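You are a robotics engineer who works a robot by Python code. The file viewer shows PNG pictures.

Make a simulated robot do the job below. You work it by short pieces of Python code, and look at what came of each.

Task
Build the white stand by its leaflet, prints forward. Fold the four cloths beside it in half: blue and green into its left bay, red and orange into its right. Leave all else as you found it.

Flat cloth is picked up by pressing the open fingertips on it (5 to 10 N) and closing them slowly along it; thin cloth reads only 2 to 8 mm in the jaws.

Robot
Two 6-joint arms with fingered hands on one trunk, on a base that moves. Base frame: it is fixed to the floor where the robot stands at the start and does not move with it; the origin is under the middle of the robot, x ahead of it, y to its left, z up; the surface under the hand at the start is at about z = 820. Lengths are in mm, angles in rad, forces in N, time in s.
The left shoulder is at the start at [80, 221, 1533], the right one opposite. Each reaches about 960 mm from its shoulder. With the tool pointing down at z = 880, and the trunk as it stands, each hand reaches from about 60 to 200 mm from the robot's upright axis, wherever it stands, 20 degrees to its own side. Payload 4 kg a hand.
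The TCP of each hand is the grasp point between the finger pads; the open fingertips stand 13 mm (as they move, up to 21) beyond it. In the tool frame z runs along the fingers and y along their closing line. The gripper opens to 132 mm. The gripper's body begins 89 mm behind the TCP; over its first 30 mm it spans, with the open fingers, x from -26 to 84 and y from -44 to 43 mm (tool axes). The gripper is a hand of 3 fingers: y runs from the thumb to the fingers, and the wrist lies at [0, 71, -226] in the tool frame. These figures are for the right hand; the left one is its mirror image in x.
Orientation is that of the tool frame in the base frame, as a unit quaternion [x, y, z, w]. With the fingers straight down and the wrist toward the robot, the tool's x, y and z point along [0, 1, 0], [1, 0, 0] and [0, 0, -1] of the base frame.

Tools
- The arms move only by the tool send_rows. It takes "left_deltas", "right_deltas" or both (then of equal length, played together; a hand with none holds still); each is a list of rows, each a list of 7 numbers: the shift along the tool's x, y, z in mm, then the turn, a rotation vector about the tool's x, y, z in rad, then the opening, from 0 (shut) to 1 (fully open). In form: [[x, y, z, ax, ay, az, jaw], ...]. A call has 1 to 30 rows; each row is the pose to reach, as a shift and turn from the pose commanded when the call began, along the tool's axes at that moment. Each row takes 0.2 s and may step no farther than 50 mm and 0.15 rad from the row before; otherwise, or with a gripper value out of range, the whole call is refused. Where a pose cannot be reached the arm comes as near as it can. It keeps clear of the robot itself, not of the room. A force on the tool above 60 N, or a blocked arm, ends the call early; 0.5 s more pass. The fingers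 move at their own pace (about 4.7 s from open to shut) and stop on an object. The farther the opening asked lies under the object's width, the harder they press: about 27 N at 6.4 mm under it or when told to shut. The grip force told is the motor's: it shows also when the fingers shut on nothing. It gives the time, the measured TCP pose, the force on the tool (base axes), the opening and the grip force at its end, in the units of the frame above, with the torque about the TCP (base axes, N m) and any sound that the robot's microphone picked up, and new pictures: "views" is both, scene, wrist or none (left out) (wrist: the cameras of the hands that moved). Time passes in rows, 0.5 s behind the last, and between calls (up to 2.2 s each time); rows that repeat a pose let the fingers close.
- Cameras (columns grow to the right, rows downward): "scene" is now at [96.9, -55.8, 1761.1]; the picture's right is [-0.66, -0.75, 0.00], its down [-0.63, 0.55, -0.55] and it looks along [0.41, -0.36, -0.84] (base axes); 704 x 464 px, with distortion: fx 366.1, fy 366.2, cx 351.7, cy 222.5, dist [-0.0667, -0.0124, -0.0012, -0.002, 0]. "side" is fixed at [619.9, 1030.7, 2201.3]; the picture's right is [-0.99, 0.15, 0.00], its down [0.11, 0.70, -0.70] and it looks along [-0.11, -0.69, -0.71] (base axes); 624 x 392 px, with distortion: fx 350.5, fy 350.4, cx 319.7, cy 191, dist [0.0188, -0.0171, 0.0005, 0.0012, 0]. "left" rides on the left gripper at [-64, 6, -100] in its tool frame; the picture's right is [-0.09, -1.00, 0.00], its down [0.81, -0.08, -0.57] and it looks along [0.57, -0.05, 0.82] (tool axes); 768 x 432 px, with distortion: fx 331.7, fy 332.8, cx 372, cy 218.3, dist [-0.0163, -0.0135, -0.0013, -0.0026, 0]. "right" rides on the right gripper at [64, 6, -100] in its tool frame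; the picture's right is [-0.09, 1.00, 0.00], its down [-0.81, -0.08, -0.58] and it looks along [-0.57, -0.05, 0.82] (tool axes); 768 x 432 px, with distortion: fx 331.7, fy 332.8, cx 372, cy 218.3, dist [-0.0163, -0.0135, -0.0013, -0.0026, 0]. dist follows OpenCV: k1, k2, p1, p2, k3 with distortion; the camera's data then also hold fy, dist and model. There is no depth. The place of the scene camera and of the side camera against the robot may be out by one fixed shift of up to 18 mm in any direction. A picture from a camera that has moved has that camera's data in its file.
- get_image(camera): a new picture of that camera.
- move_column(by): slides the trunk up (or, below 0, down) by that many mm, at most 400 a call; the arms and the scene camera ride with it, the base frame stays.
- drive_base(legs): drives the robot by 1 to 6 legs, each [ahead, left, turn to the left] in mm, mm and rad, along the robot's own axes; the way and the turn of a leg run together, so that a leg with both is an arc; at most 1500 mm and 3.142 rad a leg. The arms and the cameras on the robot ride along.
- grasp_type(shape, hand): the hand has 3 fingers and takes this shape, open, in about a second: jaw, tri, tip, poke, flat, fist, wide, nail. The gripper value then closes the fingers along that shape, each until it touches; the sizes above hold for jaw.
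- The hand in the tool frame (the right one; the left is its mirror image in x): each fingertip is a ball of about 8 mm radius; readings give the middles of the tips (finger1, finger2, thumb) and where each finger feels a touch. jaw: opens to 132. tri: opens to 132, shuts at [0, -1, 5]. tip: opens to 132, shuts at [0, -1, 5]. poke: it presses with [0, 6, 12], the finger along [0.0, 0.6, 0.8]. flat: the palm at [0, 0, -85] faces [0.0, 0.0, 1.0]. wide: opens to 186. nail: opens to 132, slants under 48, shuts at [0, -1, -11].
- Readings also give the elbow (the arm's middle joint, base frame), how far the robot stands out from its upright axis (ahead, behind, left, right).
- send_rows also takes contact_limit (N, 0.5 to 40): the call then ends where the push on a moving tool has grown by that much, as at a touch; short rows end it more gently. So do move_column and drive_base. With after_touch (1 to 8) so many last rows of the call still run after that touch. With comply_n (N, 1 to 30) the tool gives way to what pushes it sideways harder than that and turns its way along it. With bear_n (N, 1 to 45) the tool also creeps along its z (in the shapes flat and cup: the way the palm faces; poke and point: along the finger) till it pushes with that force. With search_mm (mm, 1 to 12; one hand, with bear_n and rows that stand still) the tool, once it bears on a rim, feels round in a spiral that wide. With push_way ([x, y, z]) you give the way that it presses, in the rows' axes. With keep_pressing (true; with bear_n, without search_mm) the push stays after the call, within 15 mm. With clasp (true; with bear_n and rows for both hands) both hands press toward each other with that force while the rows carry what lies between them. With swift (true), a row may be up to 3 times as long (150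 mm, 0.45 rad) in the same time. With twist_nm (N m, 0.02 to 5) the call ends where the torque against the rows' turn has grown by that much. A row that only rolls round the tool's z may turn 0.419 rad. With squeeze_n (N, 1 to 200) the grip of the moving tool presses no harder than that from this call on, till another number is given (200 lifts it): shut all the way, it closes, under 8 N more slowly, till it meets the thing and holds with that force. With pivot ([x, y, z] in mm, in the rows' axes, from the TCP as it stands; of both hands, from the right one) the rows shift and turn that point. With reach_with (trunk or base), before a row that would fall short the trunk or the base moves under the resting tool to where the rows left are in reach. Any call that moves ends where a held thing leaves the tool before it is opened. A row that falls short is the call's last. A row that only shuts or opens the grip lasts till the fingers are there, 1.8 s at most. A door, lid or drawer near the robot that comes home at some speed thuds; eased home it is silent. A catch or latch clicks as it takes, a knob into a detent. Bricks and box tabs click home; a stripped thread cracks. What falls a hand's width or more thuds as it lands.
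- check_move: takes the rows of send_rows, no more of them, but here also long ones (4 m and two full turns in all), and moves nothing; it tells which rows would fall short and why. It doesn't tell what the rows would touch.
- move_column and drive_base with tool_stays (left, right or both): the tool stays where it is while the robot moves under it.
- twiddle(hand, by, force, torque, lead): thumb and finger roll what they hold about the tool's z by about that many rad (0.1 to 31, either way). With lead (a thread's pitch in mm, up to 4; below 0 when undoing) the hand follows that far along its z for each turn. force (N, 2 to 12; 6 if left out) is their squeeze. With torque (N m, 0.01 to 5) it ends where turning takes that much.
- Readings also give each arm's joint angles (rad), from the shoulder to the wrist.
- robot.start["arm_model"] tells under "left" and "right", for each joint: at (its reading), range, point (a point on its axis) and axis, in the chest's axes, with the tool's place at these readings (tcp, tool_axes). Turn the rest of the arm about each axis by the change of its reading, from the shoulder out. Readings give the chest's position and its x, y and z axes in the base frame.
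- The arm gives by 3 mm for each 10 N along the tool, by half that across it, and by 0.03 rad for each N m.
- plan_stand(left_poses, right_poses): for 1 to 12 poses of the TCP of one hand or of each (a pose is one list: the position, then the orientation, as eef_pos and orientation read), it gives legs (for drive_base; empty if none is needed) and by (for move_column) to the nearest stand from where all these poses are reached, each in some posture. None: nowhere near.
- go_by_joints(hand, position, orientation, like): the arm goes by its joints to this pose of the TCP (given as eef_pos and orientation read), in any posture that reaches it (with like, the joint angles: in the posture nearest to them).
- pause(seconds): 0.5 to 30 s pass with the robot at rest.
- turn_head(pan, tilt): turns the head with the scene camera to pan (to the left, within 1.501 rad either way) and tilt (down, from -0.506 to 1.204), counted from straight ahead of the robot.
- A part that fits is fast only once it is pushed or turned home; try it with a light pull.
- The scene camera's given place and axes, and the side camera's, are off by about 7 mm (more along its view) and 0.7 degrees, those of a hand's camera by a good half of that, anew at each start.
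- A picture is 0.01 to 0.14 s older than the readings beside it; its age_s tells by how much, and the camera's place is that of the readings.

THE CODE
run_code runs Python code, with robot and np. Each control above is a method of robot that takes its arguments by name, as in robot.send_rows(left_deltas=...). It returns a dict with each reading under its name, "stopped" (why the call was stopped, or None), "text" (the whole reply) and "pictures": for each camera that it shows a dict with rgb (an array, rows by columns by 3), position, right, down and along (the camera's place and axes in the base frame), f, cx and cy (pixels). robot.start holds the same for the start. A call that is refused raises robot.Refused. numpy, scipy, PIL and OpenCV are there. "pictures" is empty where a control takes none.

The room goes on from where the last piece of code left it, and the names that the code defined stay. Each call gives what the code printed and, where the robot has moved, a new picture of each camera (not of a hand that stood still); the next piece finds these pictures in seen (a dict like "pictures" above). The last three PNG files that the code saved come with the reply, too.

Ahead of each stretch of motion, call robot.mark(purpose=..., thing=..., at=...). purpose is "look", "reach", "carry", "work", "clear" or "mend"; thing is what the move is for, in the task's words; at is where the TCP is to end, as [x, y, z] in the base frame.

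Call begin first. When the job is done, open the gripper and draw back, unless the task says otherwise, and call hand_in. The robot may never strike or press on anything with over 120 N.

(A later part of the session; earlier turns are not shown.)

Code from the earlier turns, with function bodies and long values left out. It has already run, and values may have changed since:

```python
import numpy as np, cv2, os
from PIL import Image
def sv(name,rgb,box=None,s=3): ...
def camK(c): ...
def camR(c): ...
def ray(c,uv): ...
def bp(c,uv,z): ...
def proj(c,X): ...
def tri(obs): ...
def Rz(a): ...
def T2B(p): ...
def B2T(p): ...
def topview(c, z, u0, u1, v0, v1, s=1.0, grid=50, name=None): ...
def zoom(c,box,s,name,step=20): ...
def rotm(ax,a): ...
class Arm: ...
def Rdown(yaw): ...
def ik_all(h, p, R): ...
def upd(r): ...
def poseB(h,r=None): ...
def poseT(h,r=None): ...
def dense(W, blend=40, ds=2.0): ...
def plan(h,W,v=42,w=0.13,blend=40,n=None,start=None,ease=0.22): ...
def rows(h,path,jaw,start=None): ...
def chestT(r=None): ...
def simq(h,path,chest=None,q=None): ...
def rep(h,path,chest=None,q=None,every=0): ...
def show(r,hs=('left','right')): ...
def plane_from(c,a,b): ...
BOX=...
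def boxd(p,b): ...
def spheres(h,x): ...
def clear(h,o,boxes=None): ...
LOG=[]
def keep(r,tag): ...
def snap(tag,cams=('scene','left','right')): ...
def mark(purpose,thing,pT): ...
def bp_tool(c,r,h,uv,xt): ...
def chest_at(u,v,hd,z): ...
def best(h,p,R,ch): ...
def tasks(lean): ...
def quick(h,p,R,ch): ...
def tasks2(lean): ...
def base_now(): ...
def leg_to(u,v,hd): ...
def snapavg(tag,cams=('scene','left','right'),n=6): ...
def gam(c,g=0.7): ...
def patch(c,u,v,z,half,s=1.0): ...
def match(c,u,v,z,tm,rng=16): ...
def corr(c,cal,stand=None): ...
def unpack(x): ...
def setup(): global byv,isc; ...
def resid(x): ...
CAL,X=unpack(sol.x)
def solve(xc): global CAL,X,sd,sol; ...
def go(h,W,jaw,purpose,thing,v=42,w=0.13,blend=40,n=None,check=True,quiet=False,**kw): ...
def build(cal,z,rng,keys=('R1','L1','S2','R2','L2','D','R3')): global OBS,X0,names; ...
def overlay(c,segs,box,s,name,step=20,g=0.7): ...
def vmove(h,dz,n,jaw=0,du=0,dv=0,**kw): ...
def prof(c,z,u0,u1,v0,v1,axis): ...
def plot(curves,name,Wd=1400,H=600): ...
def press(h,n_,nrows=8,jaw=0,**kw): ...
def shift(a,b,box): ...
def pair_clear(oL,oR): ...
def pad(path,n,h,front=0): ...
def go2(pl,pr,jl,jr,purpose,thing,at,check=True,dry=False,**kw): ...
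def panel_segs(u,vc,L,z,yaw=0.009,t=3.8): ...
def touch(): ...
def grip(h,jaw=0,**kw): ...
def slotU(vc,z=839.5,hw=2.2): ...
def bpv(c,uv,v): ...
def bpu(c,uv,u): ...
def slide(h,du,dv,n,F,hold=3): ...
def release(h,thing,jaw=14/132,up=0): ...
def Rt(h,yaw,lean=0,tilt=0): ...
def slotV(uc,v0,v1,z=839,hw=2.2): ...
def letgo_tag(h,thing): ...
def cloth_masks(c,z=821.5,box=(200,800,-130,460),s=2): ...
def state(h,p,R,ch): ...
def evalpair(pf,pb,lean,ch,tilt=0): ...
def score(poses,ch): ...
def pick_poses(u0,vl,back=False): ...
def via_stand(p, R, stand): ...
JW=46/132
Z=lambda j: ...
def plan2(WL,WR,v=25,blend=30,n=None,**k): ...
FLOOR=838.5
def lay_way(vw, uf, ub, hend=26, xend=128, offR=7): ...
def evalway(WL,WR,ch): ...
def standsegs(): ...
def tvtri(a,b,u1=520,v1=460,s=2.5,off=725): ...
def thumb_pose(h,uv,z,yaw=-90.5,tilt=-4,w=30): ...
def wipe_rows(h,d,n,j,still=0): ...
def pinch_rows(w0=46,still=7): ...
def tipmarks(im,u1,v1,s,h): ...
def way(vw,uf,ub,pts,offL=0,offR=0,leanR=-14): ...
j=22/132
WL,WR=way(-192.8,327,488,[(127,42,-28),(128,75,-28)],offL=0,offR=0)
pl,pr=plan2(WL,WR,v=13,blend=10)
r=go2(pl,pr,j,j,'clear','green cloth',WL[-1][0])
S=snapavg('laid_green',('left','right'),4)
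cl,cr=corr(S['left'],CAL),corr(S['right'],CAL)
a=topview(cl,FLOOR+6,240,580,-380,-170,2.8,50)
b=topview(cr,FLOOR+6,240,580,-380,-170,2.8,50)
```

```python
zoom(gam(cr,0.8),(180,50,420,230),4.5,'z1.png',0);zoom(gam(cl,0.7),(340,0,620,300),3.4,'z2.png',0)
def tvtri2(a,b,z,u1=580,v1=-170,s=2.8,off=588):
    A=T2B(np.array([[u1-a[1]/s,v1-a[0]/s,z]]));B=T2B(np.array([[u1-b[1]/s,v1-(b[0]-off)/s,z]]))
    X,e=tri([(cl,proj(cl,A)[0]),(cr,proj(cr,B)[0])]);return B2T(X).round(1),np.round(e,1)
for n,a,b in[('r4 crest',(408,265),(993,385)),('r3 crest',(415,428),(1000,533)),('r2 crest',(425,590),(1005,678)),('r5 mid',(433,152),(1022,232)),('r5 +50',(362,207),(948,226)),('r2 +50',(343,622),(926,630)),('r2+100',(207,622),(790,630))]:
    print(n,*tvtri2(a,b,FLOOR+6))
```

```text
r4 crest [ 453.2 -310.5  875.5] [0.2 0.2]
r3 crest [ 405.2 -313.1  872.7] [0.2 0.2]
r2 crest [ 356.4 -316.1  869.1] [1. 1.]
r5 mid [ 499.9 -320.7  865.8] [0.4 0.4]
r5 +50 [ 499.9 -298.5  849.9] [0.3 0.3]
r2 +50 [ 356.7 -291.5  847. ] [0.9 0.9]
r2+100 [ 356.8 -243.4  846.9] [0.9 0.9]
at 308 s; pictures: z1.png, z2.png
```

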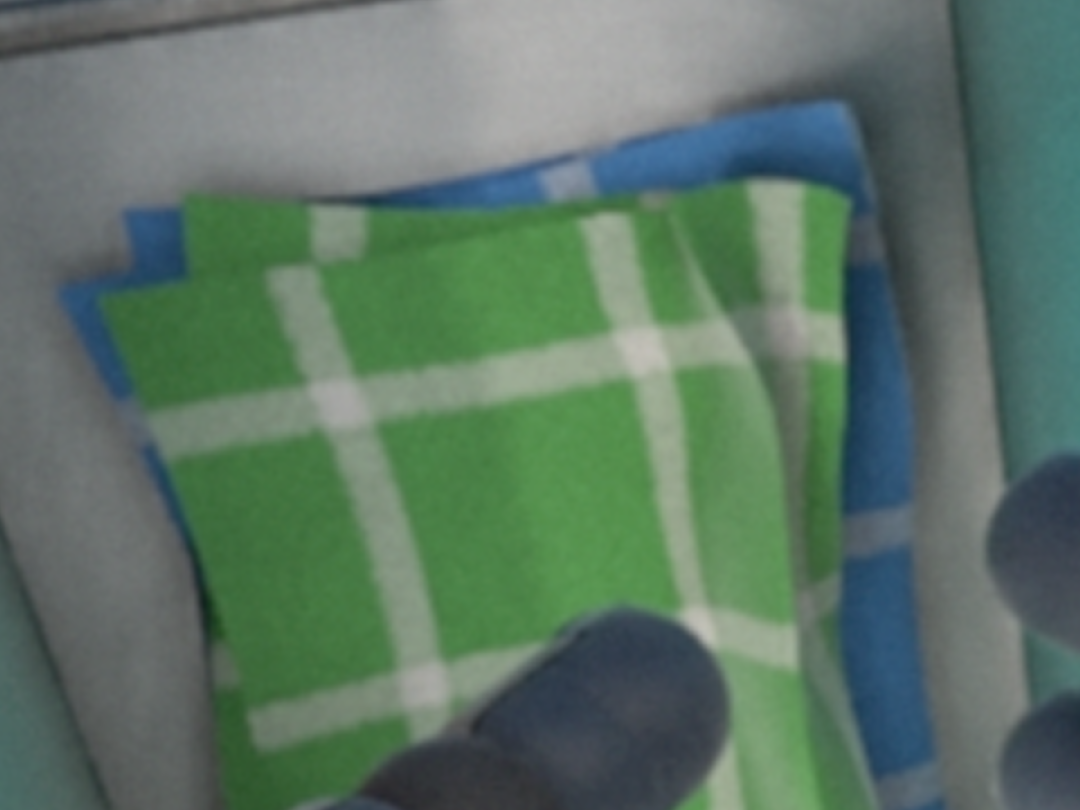

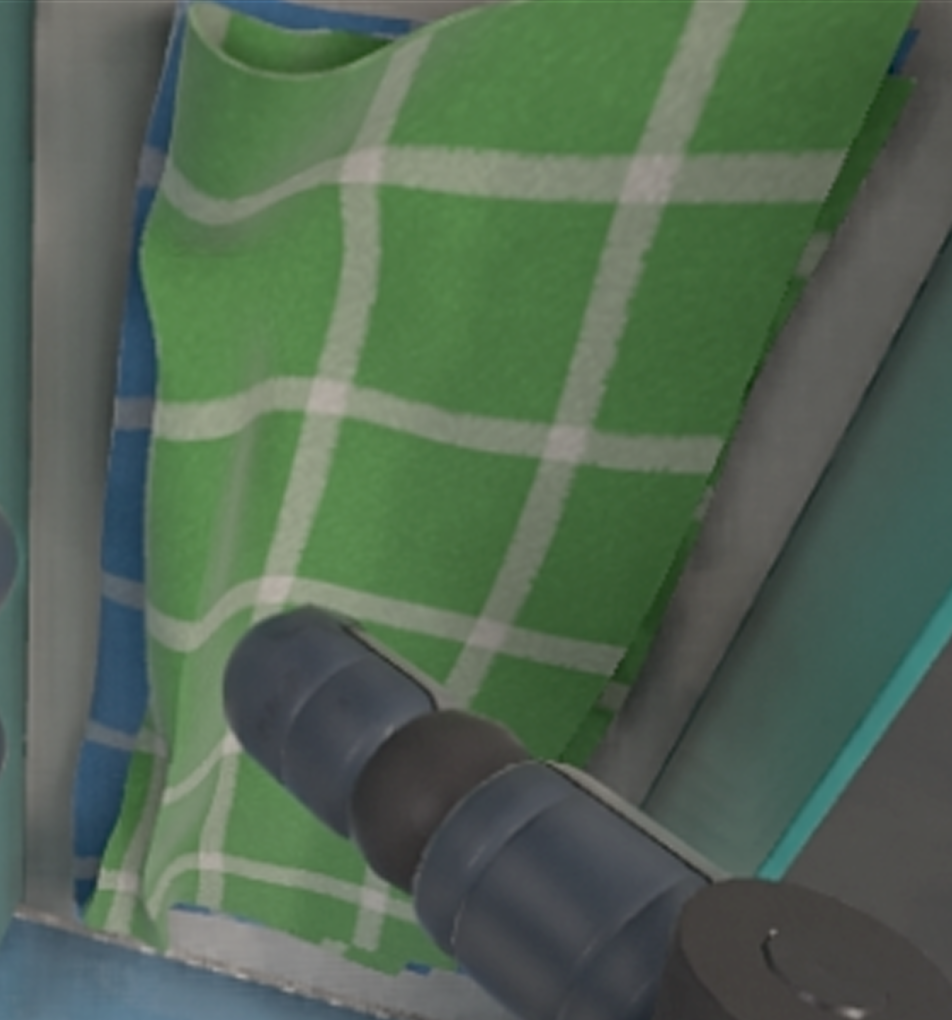

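```python
def one(h,p,R,ch):
    m,a=state(h,p,R,ch)
    if a is None: return (round(m,2),-99)
    S=spheres(h,a);ob=min((boxd(S[:,:3],BOX[k])-S[:,3]).min() for k in ('leafshelf','leaf1','goods','wall','header'))
    return (round(m,2),round(ob))
for z in(1532.6,1490,1450):
  for hd in(35,28,20):
    for u,v in[(70,-295),(95,-295),(95,-260),(95,-220)]:
        ch=chest_at(u,v,hd,z)
        a=one('left',(561,30,833),Rt('left',-94,0,0),ch)
        b=evalway([((315,20,845),Rt('left',-90,0,0))],[((480,15,833),Rt('right',-90,0,0))],ch).round(2)
        c=evalway([((322,20,985),Rt('left',-90.5,8,0))],[((487,20,985),Rt('right',-90.5,-10,0))],ch).round(2)
        print(z,hd,u,v,a,b,c)
```

```text
1532.6 35 70 -295 (np.float64(-0.52), -99) [  0.58   0.64  53.01 108.88 105.36] [  0.4    0.39  47.3   74.11 102.96]
1532.6 35 95 -295 (np.float64(-0.57), 64) [  0.59   0.57  55.58 108.88 102.98] [  0.41   0.33  47.3   74.11 105.24]
1532.6 35 95 -260 (np.float64(0.2), 64) [  0.51   0.6   53.56 108.88 109.05] [  0.33   0.37  47.3   74.11 111.5 ]
1532.6 35 95 -220 (np.float64(-0.56), 64) [  0.43   0.66  48.92 108.88 114.02] [  0.23   0.42  47.24  74.11 113.45]
1532.6 28 70 -295 (np.float64(0.23), 64) [  0.58   0.62  52.61 108.88  97.66] [ 0.4   0.41 47.3  74.11 97.42]
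1532.6 28 95 -295 (np.float64(0.43), 64) [  0.59   0.6   55.57 108.88  96.73] [ 0.38  0.36 47.3  74.11 99.05]
1532.6 28 95 -260 (np.float64(0.43), 64) [  0.51   0.63  52.81 108.88 106.98] [  0.32   0.39  47.29  74.11 109.03]
1532.6 28 95 -220 (np.float64(0.41), 64) [  0.41   0.68  48.35 108.88 112.85] [  0.21   0.44  45.95  74.11 113.16]
1532.6 20 70 -295 (np.float64(0.48), 64) [  0.59   0.44  51.95 108.88  86.37] [ 0.37  0.44 46.24 74.11 89.  ]
1532.6 20 95 -295 (np.float64(0.61), 64) [  0.61   0.52  55.01 108.88  86.95] [ 0.32  0.39 47.3  74.11 88.76]
1532.6 20 95 -260 (np.float64(0.61), 64) [  0.51   0.67  51.48 108.88 101.02] [  0.32   0.42  47.29  74.11 101.83]
1532.6 20 95 -220 (np.float64(0.6), 64) [  0.4    0.71  47.09 108.88 111.05] [  0.2    0.46  43.76  74.11 111.89]
1490 35 70 -295 (np.float64(0.3), 64) [  0.49   0.56  52.25 108.88 104.25] [  0.3    0.37  47.3   74.11 102.92]
1490 35 95 -295 (np.float64(0.49), 64) [  0.5    0.49  55.58 108.87 103.04] [  0.31   0.32  47.3   74.11 103.89]
1490 35 95 -260 (np.float64(0.5), 64) [  0.42   0.53  53.06 108.87 110.12] [  0.23   0.35  47.3   74.11 111.24]
1490 35 95 -220 (np.float64(0.48), 64) [  0.33   0.59  48.34 108.88 113.93] [  0.13   0.39  47.29  74.11 115.18]
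1490 28 70 -295 (np.float64(0.51), 64) [  0.49   0.58  51.54 108.88  97.02] [ 0.3   0.39 47.3  74.11 96.69]
1490 28 95 -295 (np.float64(0.64), 64) [  0.5    0.52  55.49 108.87  97.39] [ 0.27  0.34 47.3  74.11 99.21]
1490 28 95 -260 (np.float64(0.59), 64) [  0.41   0.55  52.14 108.88 107.57] [  0.22   0.37  47.3   74.11 108.61]
1490 28 95 -220 (np.float64(0.54), 64) [  0.31   0.6   47.67 108.88 113.29] [  0.11   0.41  47.22  74.11 113.23]
1490 20 70 -295 (np.float64(0.62), 64) [  0.5    0.63  50.27 108.88  86.33] [ 0.25  0.42 47.03 74.11 87.62]
1490 20 95 -295 (np.float64(0.6), 64) [  0.52   0.56  53.82 108.88  88.41] [ 0.21  0.37 47.3  74.11 88.37]
1490 20 95 -260 (np.float64(0.55), 64) [  0.42   0.59  50.5  108.88 101.17] [  0.21   0.4   47.3   74.11 102.02]
1490 20 95 -220 (np.float64(0.5), 64) [  0.3    0.63  46.19 108.88 110.57] [  0.1    0.44  45.02  74.11 111.42]
1450 35 70 -295 (np.float64(0.53), 64) [  0.4    0.5   52.33 108.87 103.95] [  0.2    0.35  47.3   74.11 103.93]
1450 35 95 -295 (np.float64(0.58), 64) [  0.41   0.44  55.59 108.87 103.17] [  0.21   0.3   47.31  74.11 102.66]
1450 35 95 -260 (np.float64(0.53), 64) [  0.33   0.47  53.29 108.87 110.63] [  0.13   0.33  47.31  74.11 110.76]
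1450 35 95 -220 (np.float64(0.49), 64) [  0.24   0.53  48.57 108.87 113.96] [  0.04   0.37  47.29  74.11 114.24]
1450 28 70 -295 (np.float64(0.57), 64) [  0.4    0.52  51.45 108.87  96.9 ] [ 0.2   0.37 47.3  74.11 96.53]
1450 28 95 -295 (np.float64(0.54), 64) [  0.41   0.46  55.55 108.87  97.81] [ 0.17  0.32 47.29 74.11 97.45]
1450 28 95 -260 (np.float64(0.49), 64) [  0.32   0.49  52.28 108.87 107.48] [  0.13   0.35  47.29  74.11 107.85]
1450 28 95 -220 (np.float64(0.44), 64) [  0.22   0.54  47.86 108.88 113.56] [  0.02   0.39  47.29  74.11 113.87]
1450 20 70 -295 (np.float64(0.52), 64) [  0.41   0.56  49.87 108.88  86.49] [ 0.16  0.4  47.3  74.11 86.07]
1450 20 95 -295 (np.float64(0.5), 64) [  0.43   0.5   53.64 108.87  89.28] [ 0.11  0.35 47.3  74.11 88.21]
1450 20 95 -260 (np.float64(0.45), 64) [  0.33   0.53  50.46 108.87 101.4 ] [  0.11   0.38  47.29  74.11 102.83]
1450 20 95 -220 (np.float64(0.4), 64) [  0.21   0.57  46.26 108.88 110.29] [  0.01   0.41  46.81  74.11 110.97]
at 308 s; pictures: none, as the robot has not moved
```

```python
S=snapavg('floor',('scene','side'),4);cs=corr(S['scene'],CAL)
u0,v0,h0=base_now();print(u0,v0,h0)
for z in(200,250,300):
    P=B2T(bp(cs,np.array([(286,440),(287,400),(295,380),(315,371),(340,371),(412,440)],float),z))
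    print(z,((P[:,:2]-[u0,v0])@Rz(h0)[:2,:2]).round().tolist())
Image.fromarray(np.hstack([topview(cs,z,0,900,-1100,0,0.65,100) for z in(0,300)])).save('tv.png')
zoom(gam(cs,0.8),(430,300,630,464),5,'z1.png',20)
print([L['tag'] for L in LOG if L['cam']=='scene'])
```

```text
66.14241939751679 -393.89256194582174 0.607
200 [[-12.0, 240.0], [130.0, 243.0], [205.0, 215.0], [239.0, 136.0], [237.0, 35.0], [-20.0, -238.0]]
250 [[-8.0, 232.0], [129.0, 235.0], [201.0, 208.0], [234.0, 132.0], [233.0, 34.0], [-16.0, -231.0]]
300 [[-5.0, 224.0], [128.0, 227.0], [198.0, 201.0], [230.0, 127.0], [229.0, 32.0], [-12.0, -223.0]]
['start', 'ready', 'stand1', 'stand1', 'hdr hover', 'hdr hover2', 'hdr in', 'over t3', 'left slot hover', 'left in', 'over t2', 'right slot hover', 'over t1', 'mid slot hover', 'over lip', 'lip hover', 'pink hover', 'yellow rel', 'blue hang', 'prelay_blue', 'pre_green', 'green_pinch1', 'green_open', 'green_up', 'green_wiped', 'green_hang', 'floor']
at 308 s; pictures: tv.png, z1.png
```

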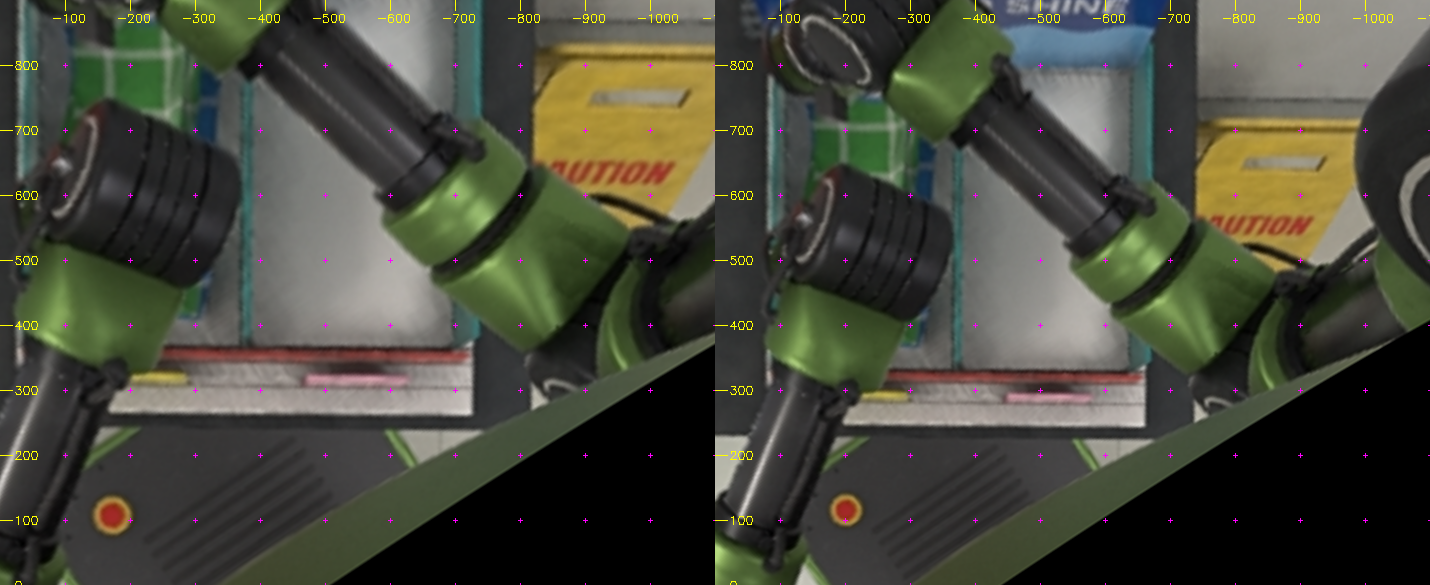

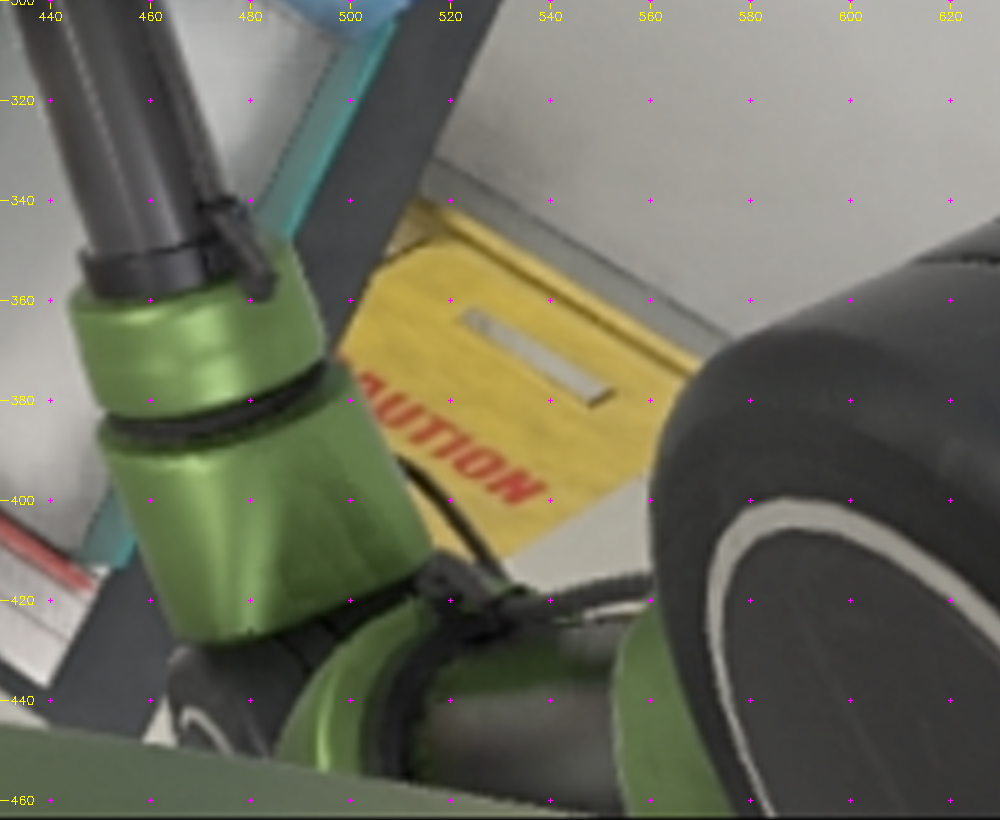

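```python
for hd in(25,30):
    for v in(-520,-560,-600,-640):
        ch=chest_at(68,v,hd,1532.6)
        print('lay',hd,v,evalway(*way(-365,320,487,[(-30,143,-5),(35,114,-14),(70,76,-20),(122,28,-26),(128,75,-28),(108,146,-16)]),ch).round(2))
for hd in(25,30):
    for u,v in[(80,-20),(95,-20),(95,-50),(95,-80)]:
        ch=chest_at(u,v,hd,1532.6)
        a=one('left',(563,304,833),Rt('left',-90,0,0),ch)
        b=evalway([((315,250,845),Rt('left',-90,0,0))],[((480,245,833),Rt('right',-90,0,0))],ch).round(2)
        c=evalway([((322,240,985),Rt('left',-90.5,8,0))],[((487,240,985),Rt('right',-90.5,-10,0))],ch).round(2)
        print('orange',hd,u,v,a,b,c)
c=corr(S['scene'],CAL);Image.fromarray(topview(c,821.5,480,810,-130,460,2.2,50)).save('tv.png')
```

```text
lay 25 -520 [ 0.05  0.49 20.06 11.02 94.2 ]
lay 25 -560 [  0.11   0.47  27.44  11.02 104.09]
lay 25 -600 [  0.17   0.41  33.45  11.02 104.3 ]
lay 25 -640 [ 0.25  0.36 38.35 11.02 91.  ]
lay 30 -520 [ 0.07  0.44 19.87 11.02 85.64]
lay 30 -560 [ 0.12  0.45 27.83 11.02 96.43]
lay 30 -600 [  0.18   0.4   34.24  11.02 107.65]
lay 30 -640 [ 0.25  0.35 39.38 11.02 96.32]
orange 25 80 -20 (np.float64(0.36), 61) [  0.48   0.7   48.97 108.88 105.71] [  0.26   0.46  44.44  74.11 110.59]
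orange 25 95 -20 (np.float64(0.46), 61) [  0.48   0.65  51.3  108.88 107.47] [  0.27   0.42  47.2   74.11 109.9 ]
orange 25 95 -50 (np.float64(0.45), 61) [  0.56   0.63  54.36 108.88  98.87] [  0.36   0.39  47.3   74.11 104.64]
orange 25 95 -80 (np.float64(0.42), 61) [  0.64   0.55  55.57 108.88  88.07] [ 0.36  0.36 47.3  74.11 93.68]
orange 30 80 -20 (np.float64(-0.55), 61) [  0.48   0.67  49.51 108.88 107.67] [  0.27   0.44  45.53  74.11 112.06]
orange 30 95 -20 (np.float64(0.32), 61) [  0.48   0.63  52.   108.88 110.02] [  0.27   0.41  47.29  74.11 112.29]
orange 30 95 -50 (np.float64(0.3), 61) [  0.56   0.6   55.08 108.88 102.61] [  0.35   0.37  47.3   74.11 107.6 ]
orange 30 95 -80 (np.float64(0.27), 61) [  0.63   0.58  55.58 108.88  94.85] [ 0.4   0.34 47.3  74.11 99.95]
at 308 s; pictures: tv.png
```

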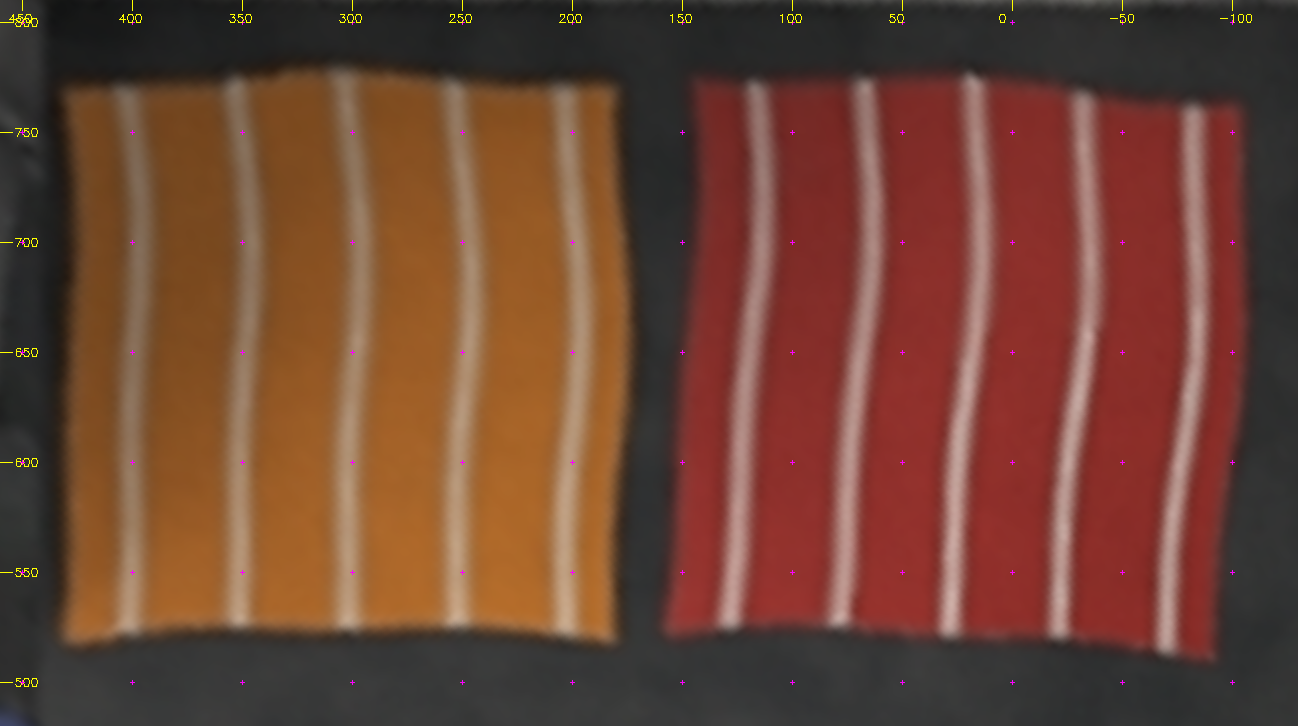

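```python
mark('reach','red cloth',(355,-252,985))
r=upd(robot.drive_base(legs=[leg_to(82,-300,25)]));show(r);print(base_now())
PL=np.array([562,30.3]);ywL=-93
WL=[((385,-110,965),Rt('left',-97,5,-8)),((*(PL+[-8,-10]),885),Rt('left',ywL,0,0)),((*PL,839),Rt('left',ywL,0,0))]
pl=plan('left',WL,v=34,blend=35)
go2(pl,[poseT('right')],JW,22/132,'reach','red cloth',(*PL,839),dry=True)
```

```text
t 310.3 stopped: None
left T [ 355.06 -252.09  985.3 ] yaw -102.61 z [ 0.08 -0.29 -0.95] F [-0.06  0.08  0.2 ] M [ 0.05 -0.02  0.  ] w 22.1 g 0.1
right T [ 510.41 -279.19  984.9 ] yaw -103.64 z [ 0.15 -0.3  -0.94] F [ 0.01  0.5  -1.  ] M [-0.1  -0.02 -0.02] w 21.6 g 0.0
  | robot x, y, heading: [-110.1, -292.0, -0.197]
  | chest position: [-112.8, -295.3, 1532.6]
(np.float64(82.46465718167408), np.float64(-300.97440142960494), 0.431)
left 16 rows; err 0.0001 min margins [0.84 0.96 0.54 2.13 0.13 1.38] max dq 0.17574263282349323 end q [-0.37  0.42  0.84 -0.73 -1.26 -1.45]
right 16 rows; err 0.0000 min margins [1.57 0.92 0.49 2.76 0.62 0.56] max dq 0.0 end q [-0.3  -0.23  2.08  0.1  -1.39  2.45]
left clearance {'leafshelf': (27, 12, 12), 'leaf1': (73, 12, 12), 'header': (107, 15, 12)}
right clearance {'leafshelf': (141, 0, 14), 'header': (40, 0, 19)}
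between arms 23
at 310 s; pictures: scene, right, left, side
```

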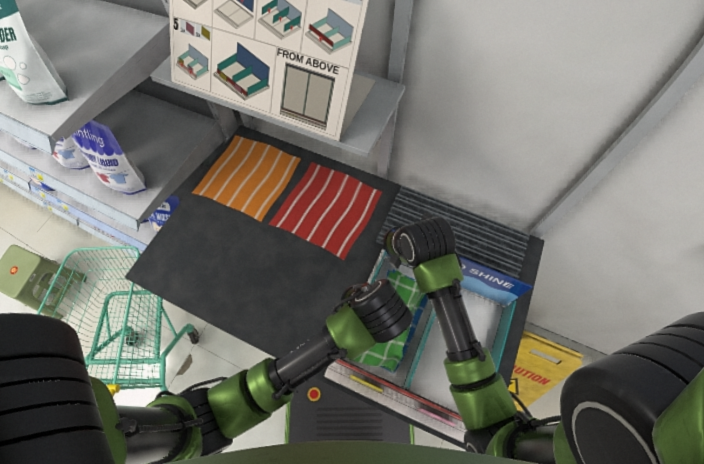

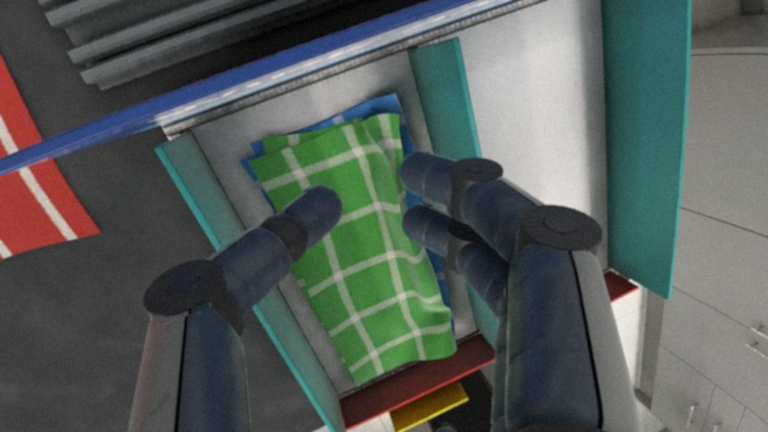

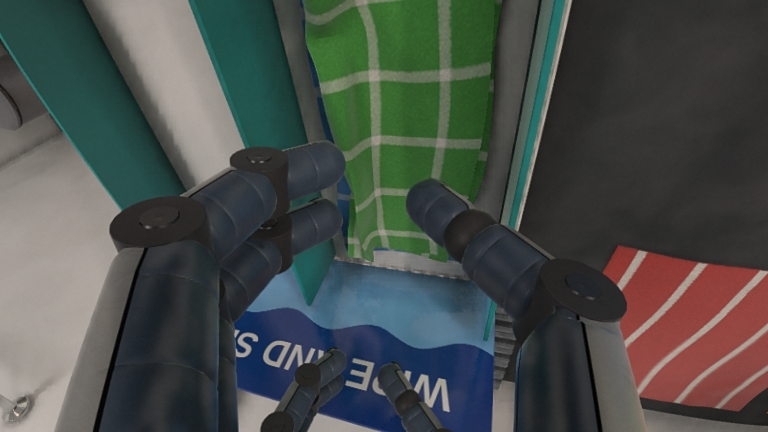

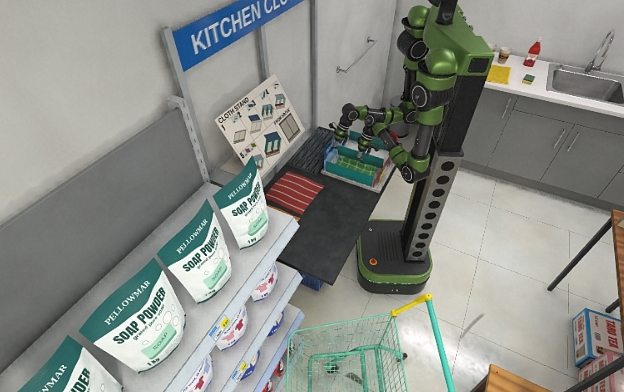

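```python
WL=[((375,-125,965),Rt('left',-98,5,-8)),((470,-10,872),Rt('left',-94,1,-1)),((*(PL+[-6,-2]),852),Rt('left',ywL,0,0)),((*PL,839),Rt('left',ywL,0,0))]
pl=plan('left',WL,v=30,blend=35)
o=rep('left',pl);res=clear('left',o)
print(pair_clear(o,rep('right',[poseT('right')]*len(pl))))
assert res['leafshelf'][0]>45
rl=rows('left',pl,JW);c=robot.check_move(left_deltas=rl);print(c['text'][:200]);assert c['text'].startswith('every row')
mark('reach','red cloth',(*PL,839))
r=upd(robot.send_rows(left_deltas=rl));show(r)
S=snapavg('red_ready',('left',),3);cl=corr(S['left'],CAL)
Image.fromarray(tipmarks(topview(cl,821.5,500,630,-110,170,4,10),630,170,4,'left')).save('tv.png')
```

```text
left 18 rows; err 0.0000 min margins [0.84 0.95 0.54 2.13 0.12 1.43] max dq 0.1345924955757234 end q [-0.37  0.42  0.84 -0.73 -1.26 -1.45]
left clearance {'leafshelf': (51, 15, 12), 'leaf1': (96, 15, 12), 'header': (107, 17, 12)}
right 18 rows; err 0.0000 min margins [1.57 0.92 0.49 2.76 0.62 0.56] max dq 0.0 end q [-0.3  -0.23  2.08  0.1  -1.39  2.45]
22.234142358781213
every row is in reach
left fingertips at the last pose, as now bent (base frame): [[453.0, -312.0, 834.0], [471.0, -327.0, 834.0], [486.0, -289.0, 835.0]]
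t 314.6 stopped: None
left T [562.32  31.61 838.6 ] yaw -93.03 z [ 0. -0. -1.] F [-0.24  0.32  0.4 ] M [-0.05 -0.03 -0.04] w 45.6 g 0.1
right T [ 511.05 -277.85  984.6 ] yaw -103.66 z [ 0.15 -0.3  -0.94] F [ 0.11  0.7  -0.6 ] M [-0.11 -0.   -0.05] w 21.6 g 0.1
  | left joints allow a turn about the tool's z of: [1.222, -0.698]
  | robot x, y, heading: [-110.1, -292.0, -0.197]
  | chest position: [-109.5, -294.4, 1532.6]
left [548.8   1.5 833.3]
left [572.7  -0.1 833.8]
left [564.6  63.2 834.4]
at 315 s; pictures: scene, left, side, tv.png
```

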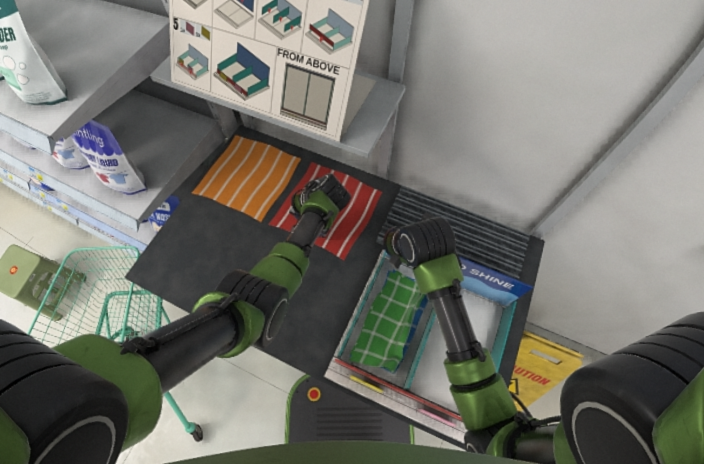

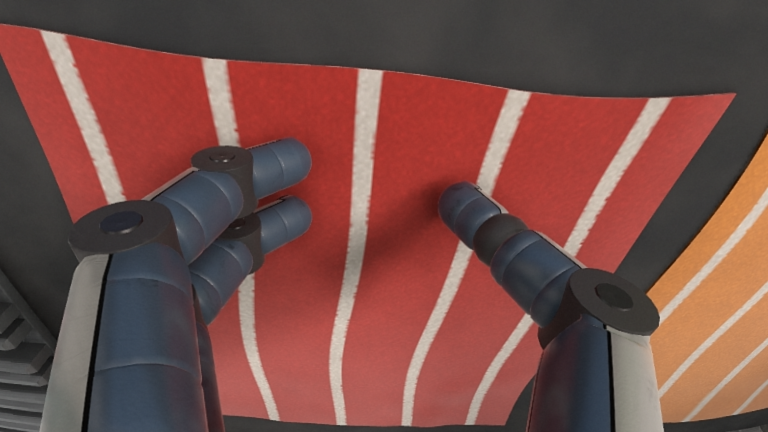

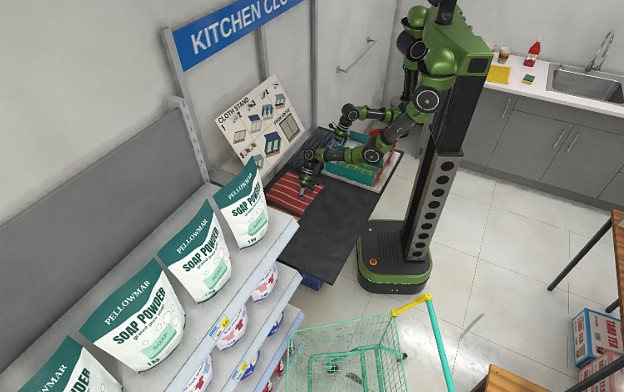

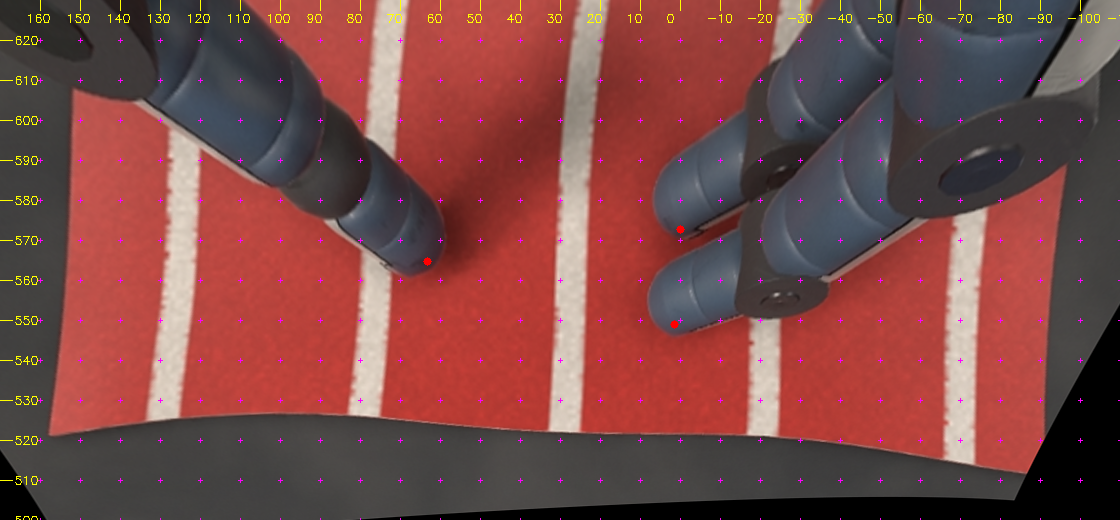

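```python
mark('work','red cloth',(562,29.8,834.8))
sh=lambda w:[0,1.8,0,0,0,0,w/132]
rl=[sh(46)]*7+[sh(w) for w in(42.5,39,35.5,32)]
r=upd(robot.send_rows(left_deltas=rl,bear_n=7));show(r);print(r['left_fingertips'],r.get('left_mean force'))
S=snapavg('red_p1',('left',),3);cl=corr(S['left'],CAL)
Image.fromarray(tipmarks(topview(cl,821.5,500,630,-110,170,4,10),630,170,4,'left')).save('tv.png')
```

```text
t 317.6 stopped: None
left T [563.14  29.11 834.9 ] yaw -93.17 z [-0. -0. -1.] F [-2.99 -1.67 11.9 ] M [-0.06  0.03  0.  ] w 30.0 g 0.0
right T [ 510.57 -278.21  984.8 ] yaw -103.66 z [ 0.15 -0.3  -0.94] F [ 0.29  0.46 -1.  ] M [-0.09  0.01 -0.03] w 21.6 g 0.0
  | left joints allow a turn about the tool's z of: [1.222, -0.524]
  | robot x, y, heading: [-110.1, -292.0, -0.197]
  | chest position: [-111.8, -294.3, 1532.7]
[[-12.4, 23.0, 5.3], [11.6, 22.6, 4.2], [0.1, -23.3, 4.2]] [-1.94, 1.3, 6.94]
left [549.5   6.8 829.7]
left [573.5   5.9 830.8]
left [564.5  52.4 830.6]
at 318 s; pictures: scene, left, side, tv.png
```

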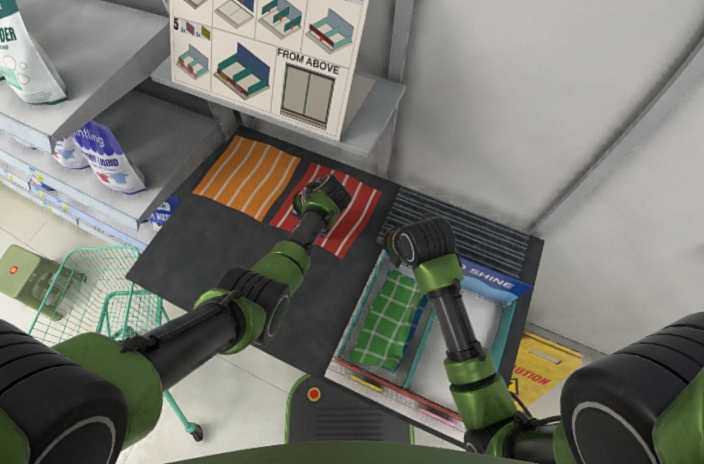

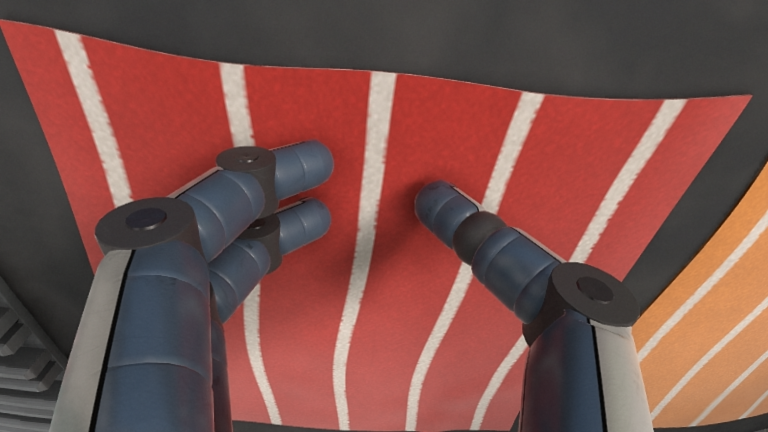

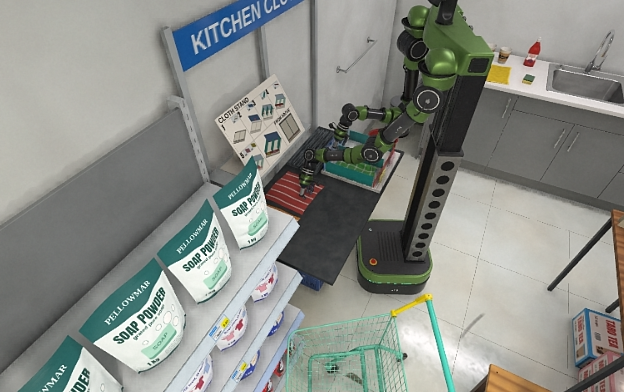

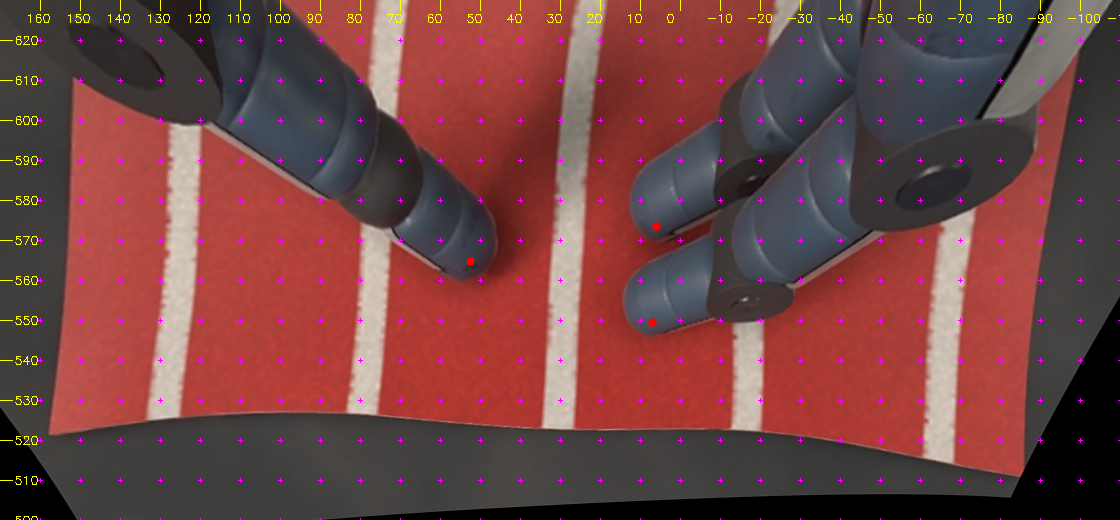

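```python
JP=67/132
mark('mend','red cloth',(562,31.3,839))
pL,RL=poseT('left');R1=Rt('left',-93,0,0)
path=[(pL+[0,0,6],RL),(pL+[0,1,10],R1)]+[(np.array([562.5,31.3,844.]),R1)]*4+[(np.array([562.5,31.3,842.5]),R1)]
r=upd(robot.send_rows(left_deltas=rows('left',path,[32/132]+[JP]*6)));show(r)
S=snapavg('red_ready2',('left',),3);cl=corr(S['left'],CAL)
Image.fromarray(tipmarks(topview(cl,821.5,500,630,-110,170,4,10),630,170,4,'left')).save('tv.png')
```

```text
t 319.6 stopped: None
left T [561.98  31.73 838.3 ] yaw -93.03 z [ 0. -0. -1.] F [-0.26  0.18 -0.3 ] M [-0.03 -0.03 -0.01] w 67.5 g 0.1
right T [ 511.22 -277.74  984.7 ] yaw -103.66 z [ 0.15 -0.3  -0.94] F [-0.46  0.29 -0.7 ] M [-0.04 -0.1  -0.01] w 21.6 g 0.0
  | left joints allow a turn about the tool's z of: [1.222, -0.698]
  | robot x, y, heading: [-110.1, -292.0, -0.197]
  | chest position: [-109.5, -294.4, 1532.6]
left [547.3  -9.9 833.1]
left [570.9 -10.7 833.9]
left [564.5  74.9 833.6]
at 320 s; pictures: scene, left, side, tv.png
```

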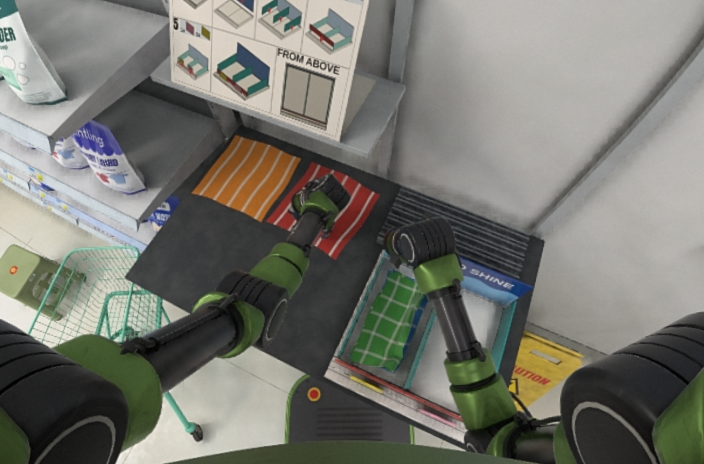

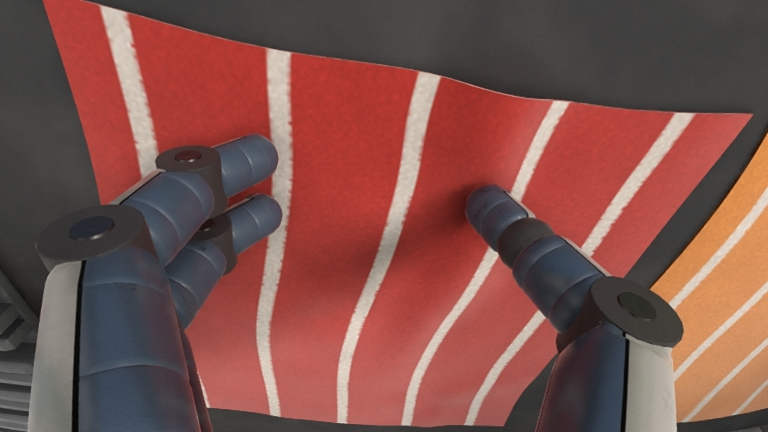

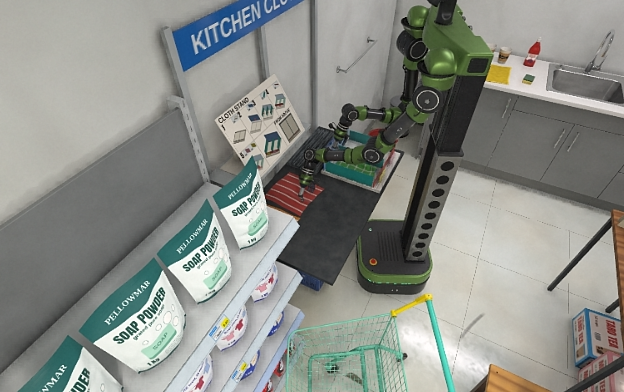

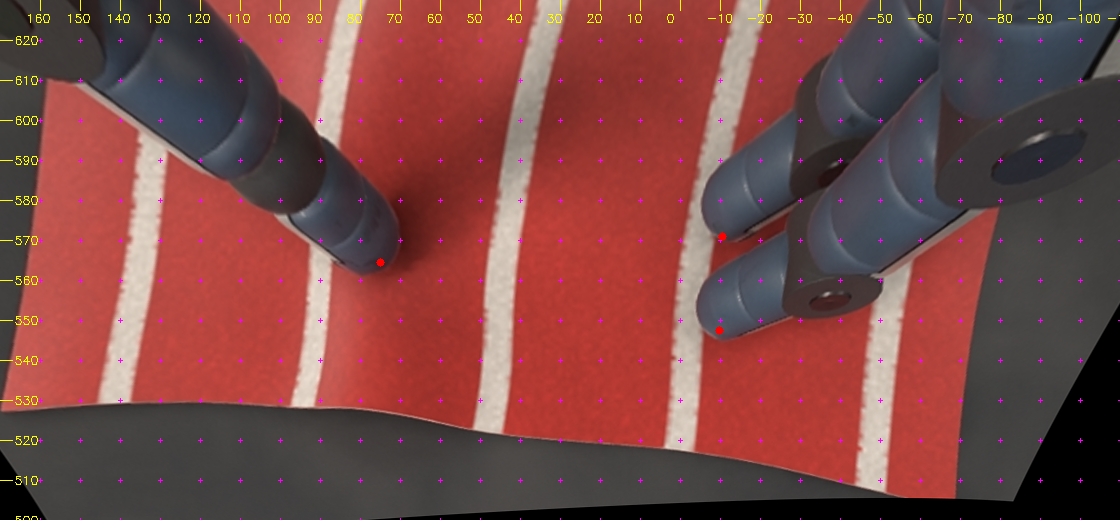

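```python
JP2=62/132;PL=np.array([562,45.5])
mark('mend','red cloth',(*PL,839))
pL,RL=poseT('left');R1=Rt('left',-97,0,0)
path=plan('left',[(pL+[0,0,14],RL),((*PL,852),R1),((*PL,839),R1)],n=8,blend=5)
r=upd(robot.send_rows(left_deltas=rows('left',path,[JP]*2+[JP2]*6)));show(r)
S=snapavg('red_ready3',('left',),3);cl=corr(S['left'],CAL)
Image.fromarray(tipmarks(topview(cl,821.5,500,630,-100,180,4,10),630,180,4,'left')).save('tv.png')
```

```text
t 321.6 stopped: None
left T [561.32  46.08 839.3 ] yaw -96.94 z [-0.    0.01 -1.  ] F [-0.44 -0.07 -0.2 ] M [ 0.02 -0.08 -0.02] w 61.6 g 0.0
right T [ 511.16 -277.66  984.7 ] yaw -103.66 z [ 0.15 -0.3  -0.94] F [-0.43  0.43 -0.8 ] M [-0.06 -0.11 -0.02] w 21.6 g 0.1
  | left joints allow a turn about the tool's z of: [1.047, -0.698]
  | robot x, y, heading: [-110.1, -292.0, -0.197]
  | chest position: [-109.5, -294.3, 1532.6]
left [544.8   8.6 834.2]
left [568.5   6.1 833.8]
left [565.4  85.9 835.6]
at 322 s; pictures: scene, left, side, tv.png
```

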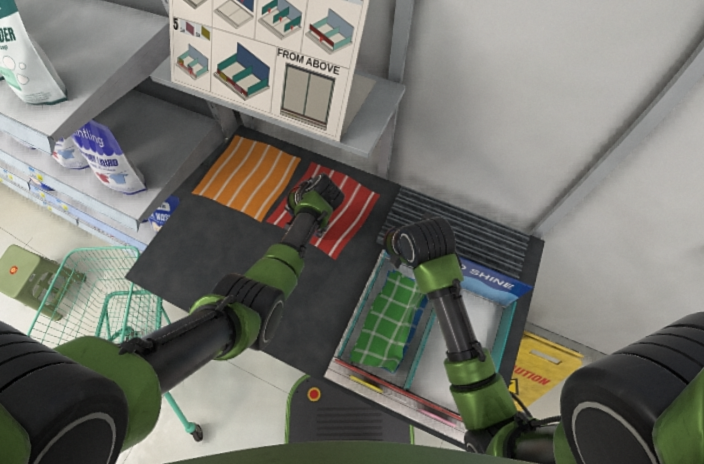

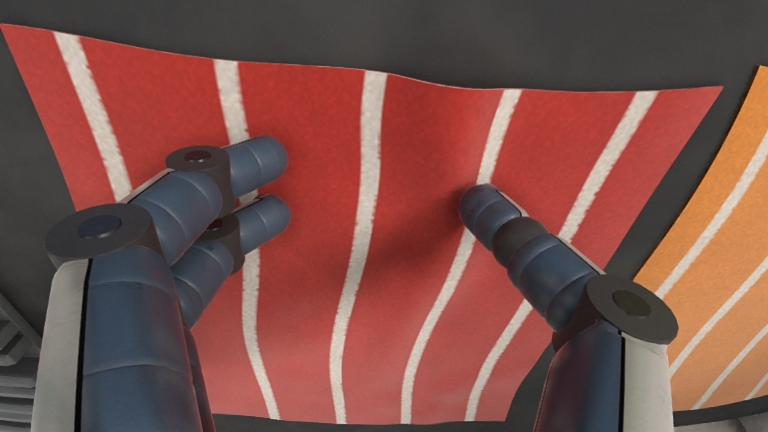

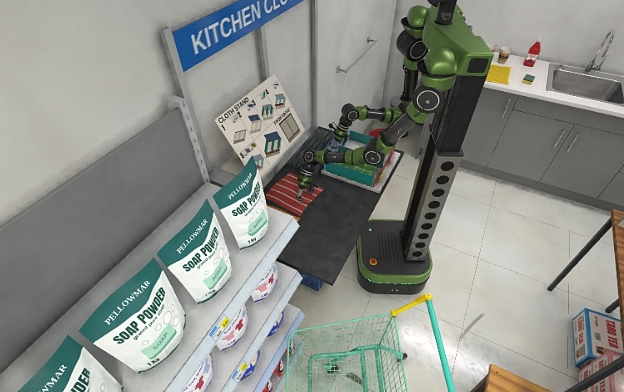

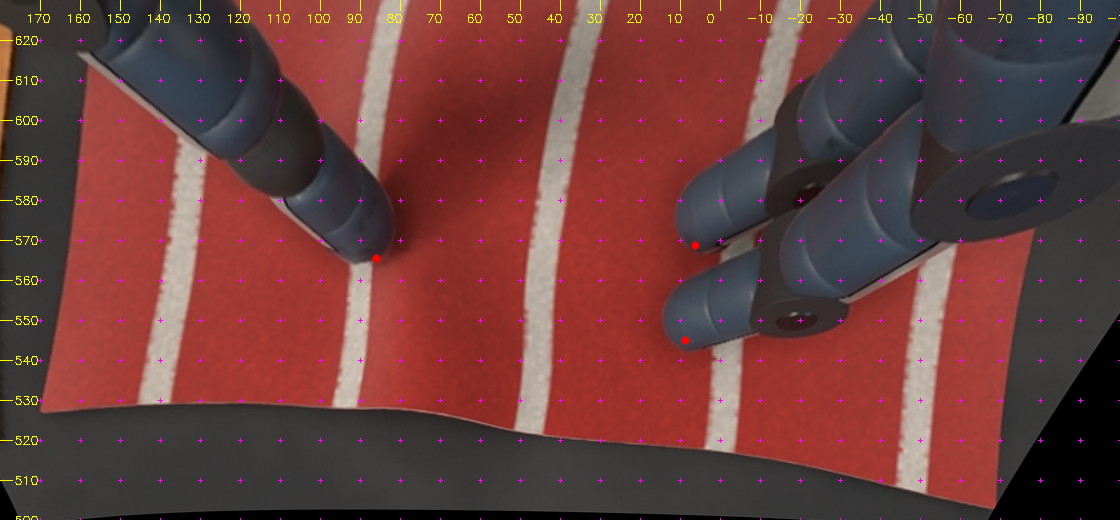

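```python
mark('work','red cloth',(*PL,834.8))
rl=[Z(JP2)]*7+[Z(w/132) for w in np.linspace(62,18,12)[1:]]
r=upd(robot.send_rows(left_deltas=rl,bear_n=7));show(r);print(r['left_fingertips'],r.get('left_mean force'))
S=snapavg('red_p2',('left',),3);cl=corr(S['left'],CAL)
Image.fromarray(tipmarks(topview(cl,821.5,500,630,-100,180,4,10),630,180,4,'left')).save('tv.png')
```

```text
t 329.3 stopped: None
left T [562.56  44.89 832.9 ] yaw -97.09 z [ 0.  0. -1.] F [ 0.73 -1.69  4.  ] M [-0.07 -0.    0.01] w 13.5 g 2.7
right T [ 511.09 -278.08  984.9 ] yaw -103.66 z [ 0.15 -0.3  -0.94] F [-0.35  0.49 -1.  ] M [-0.08 -0.07 -0.04] w 21.6 g 0.1
  | left joints allow a turn about the tool's z of: [1.047, -0.698]
  | robot x, y, heading: [-110.1, -292.0, -0.197]
  | chest position: [-110.3, -294.6, 1532.6]
[[-12.1, 11.3, 3.1], [11.9, 12.1, 3.2], [-0.1, -8.8, 1.0]] [-1.14, 0.17, 6.3]
left [549.2  35.2 829.7]
left [572.9  31.4 829.7]
left [563.6  53.6 831.9]
at 329 s; pictures: scene, left, side, tv.png
```

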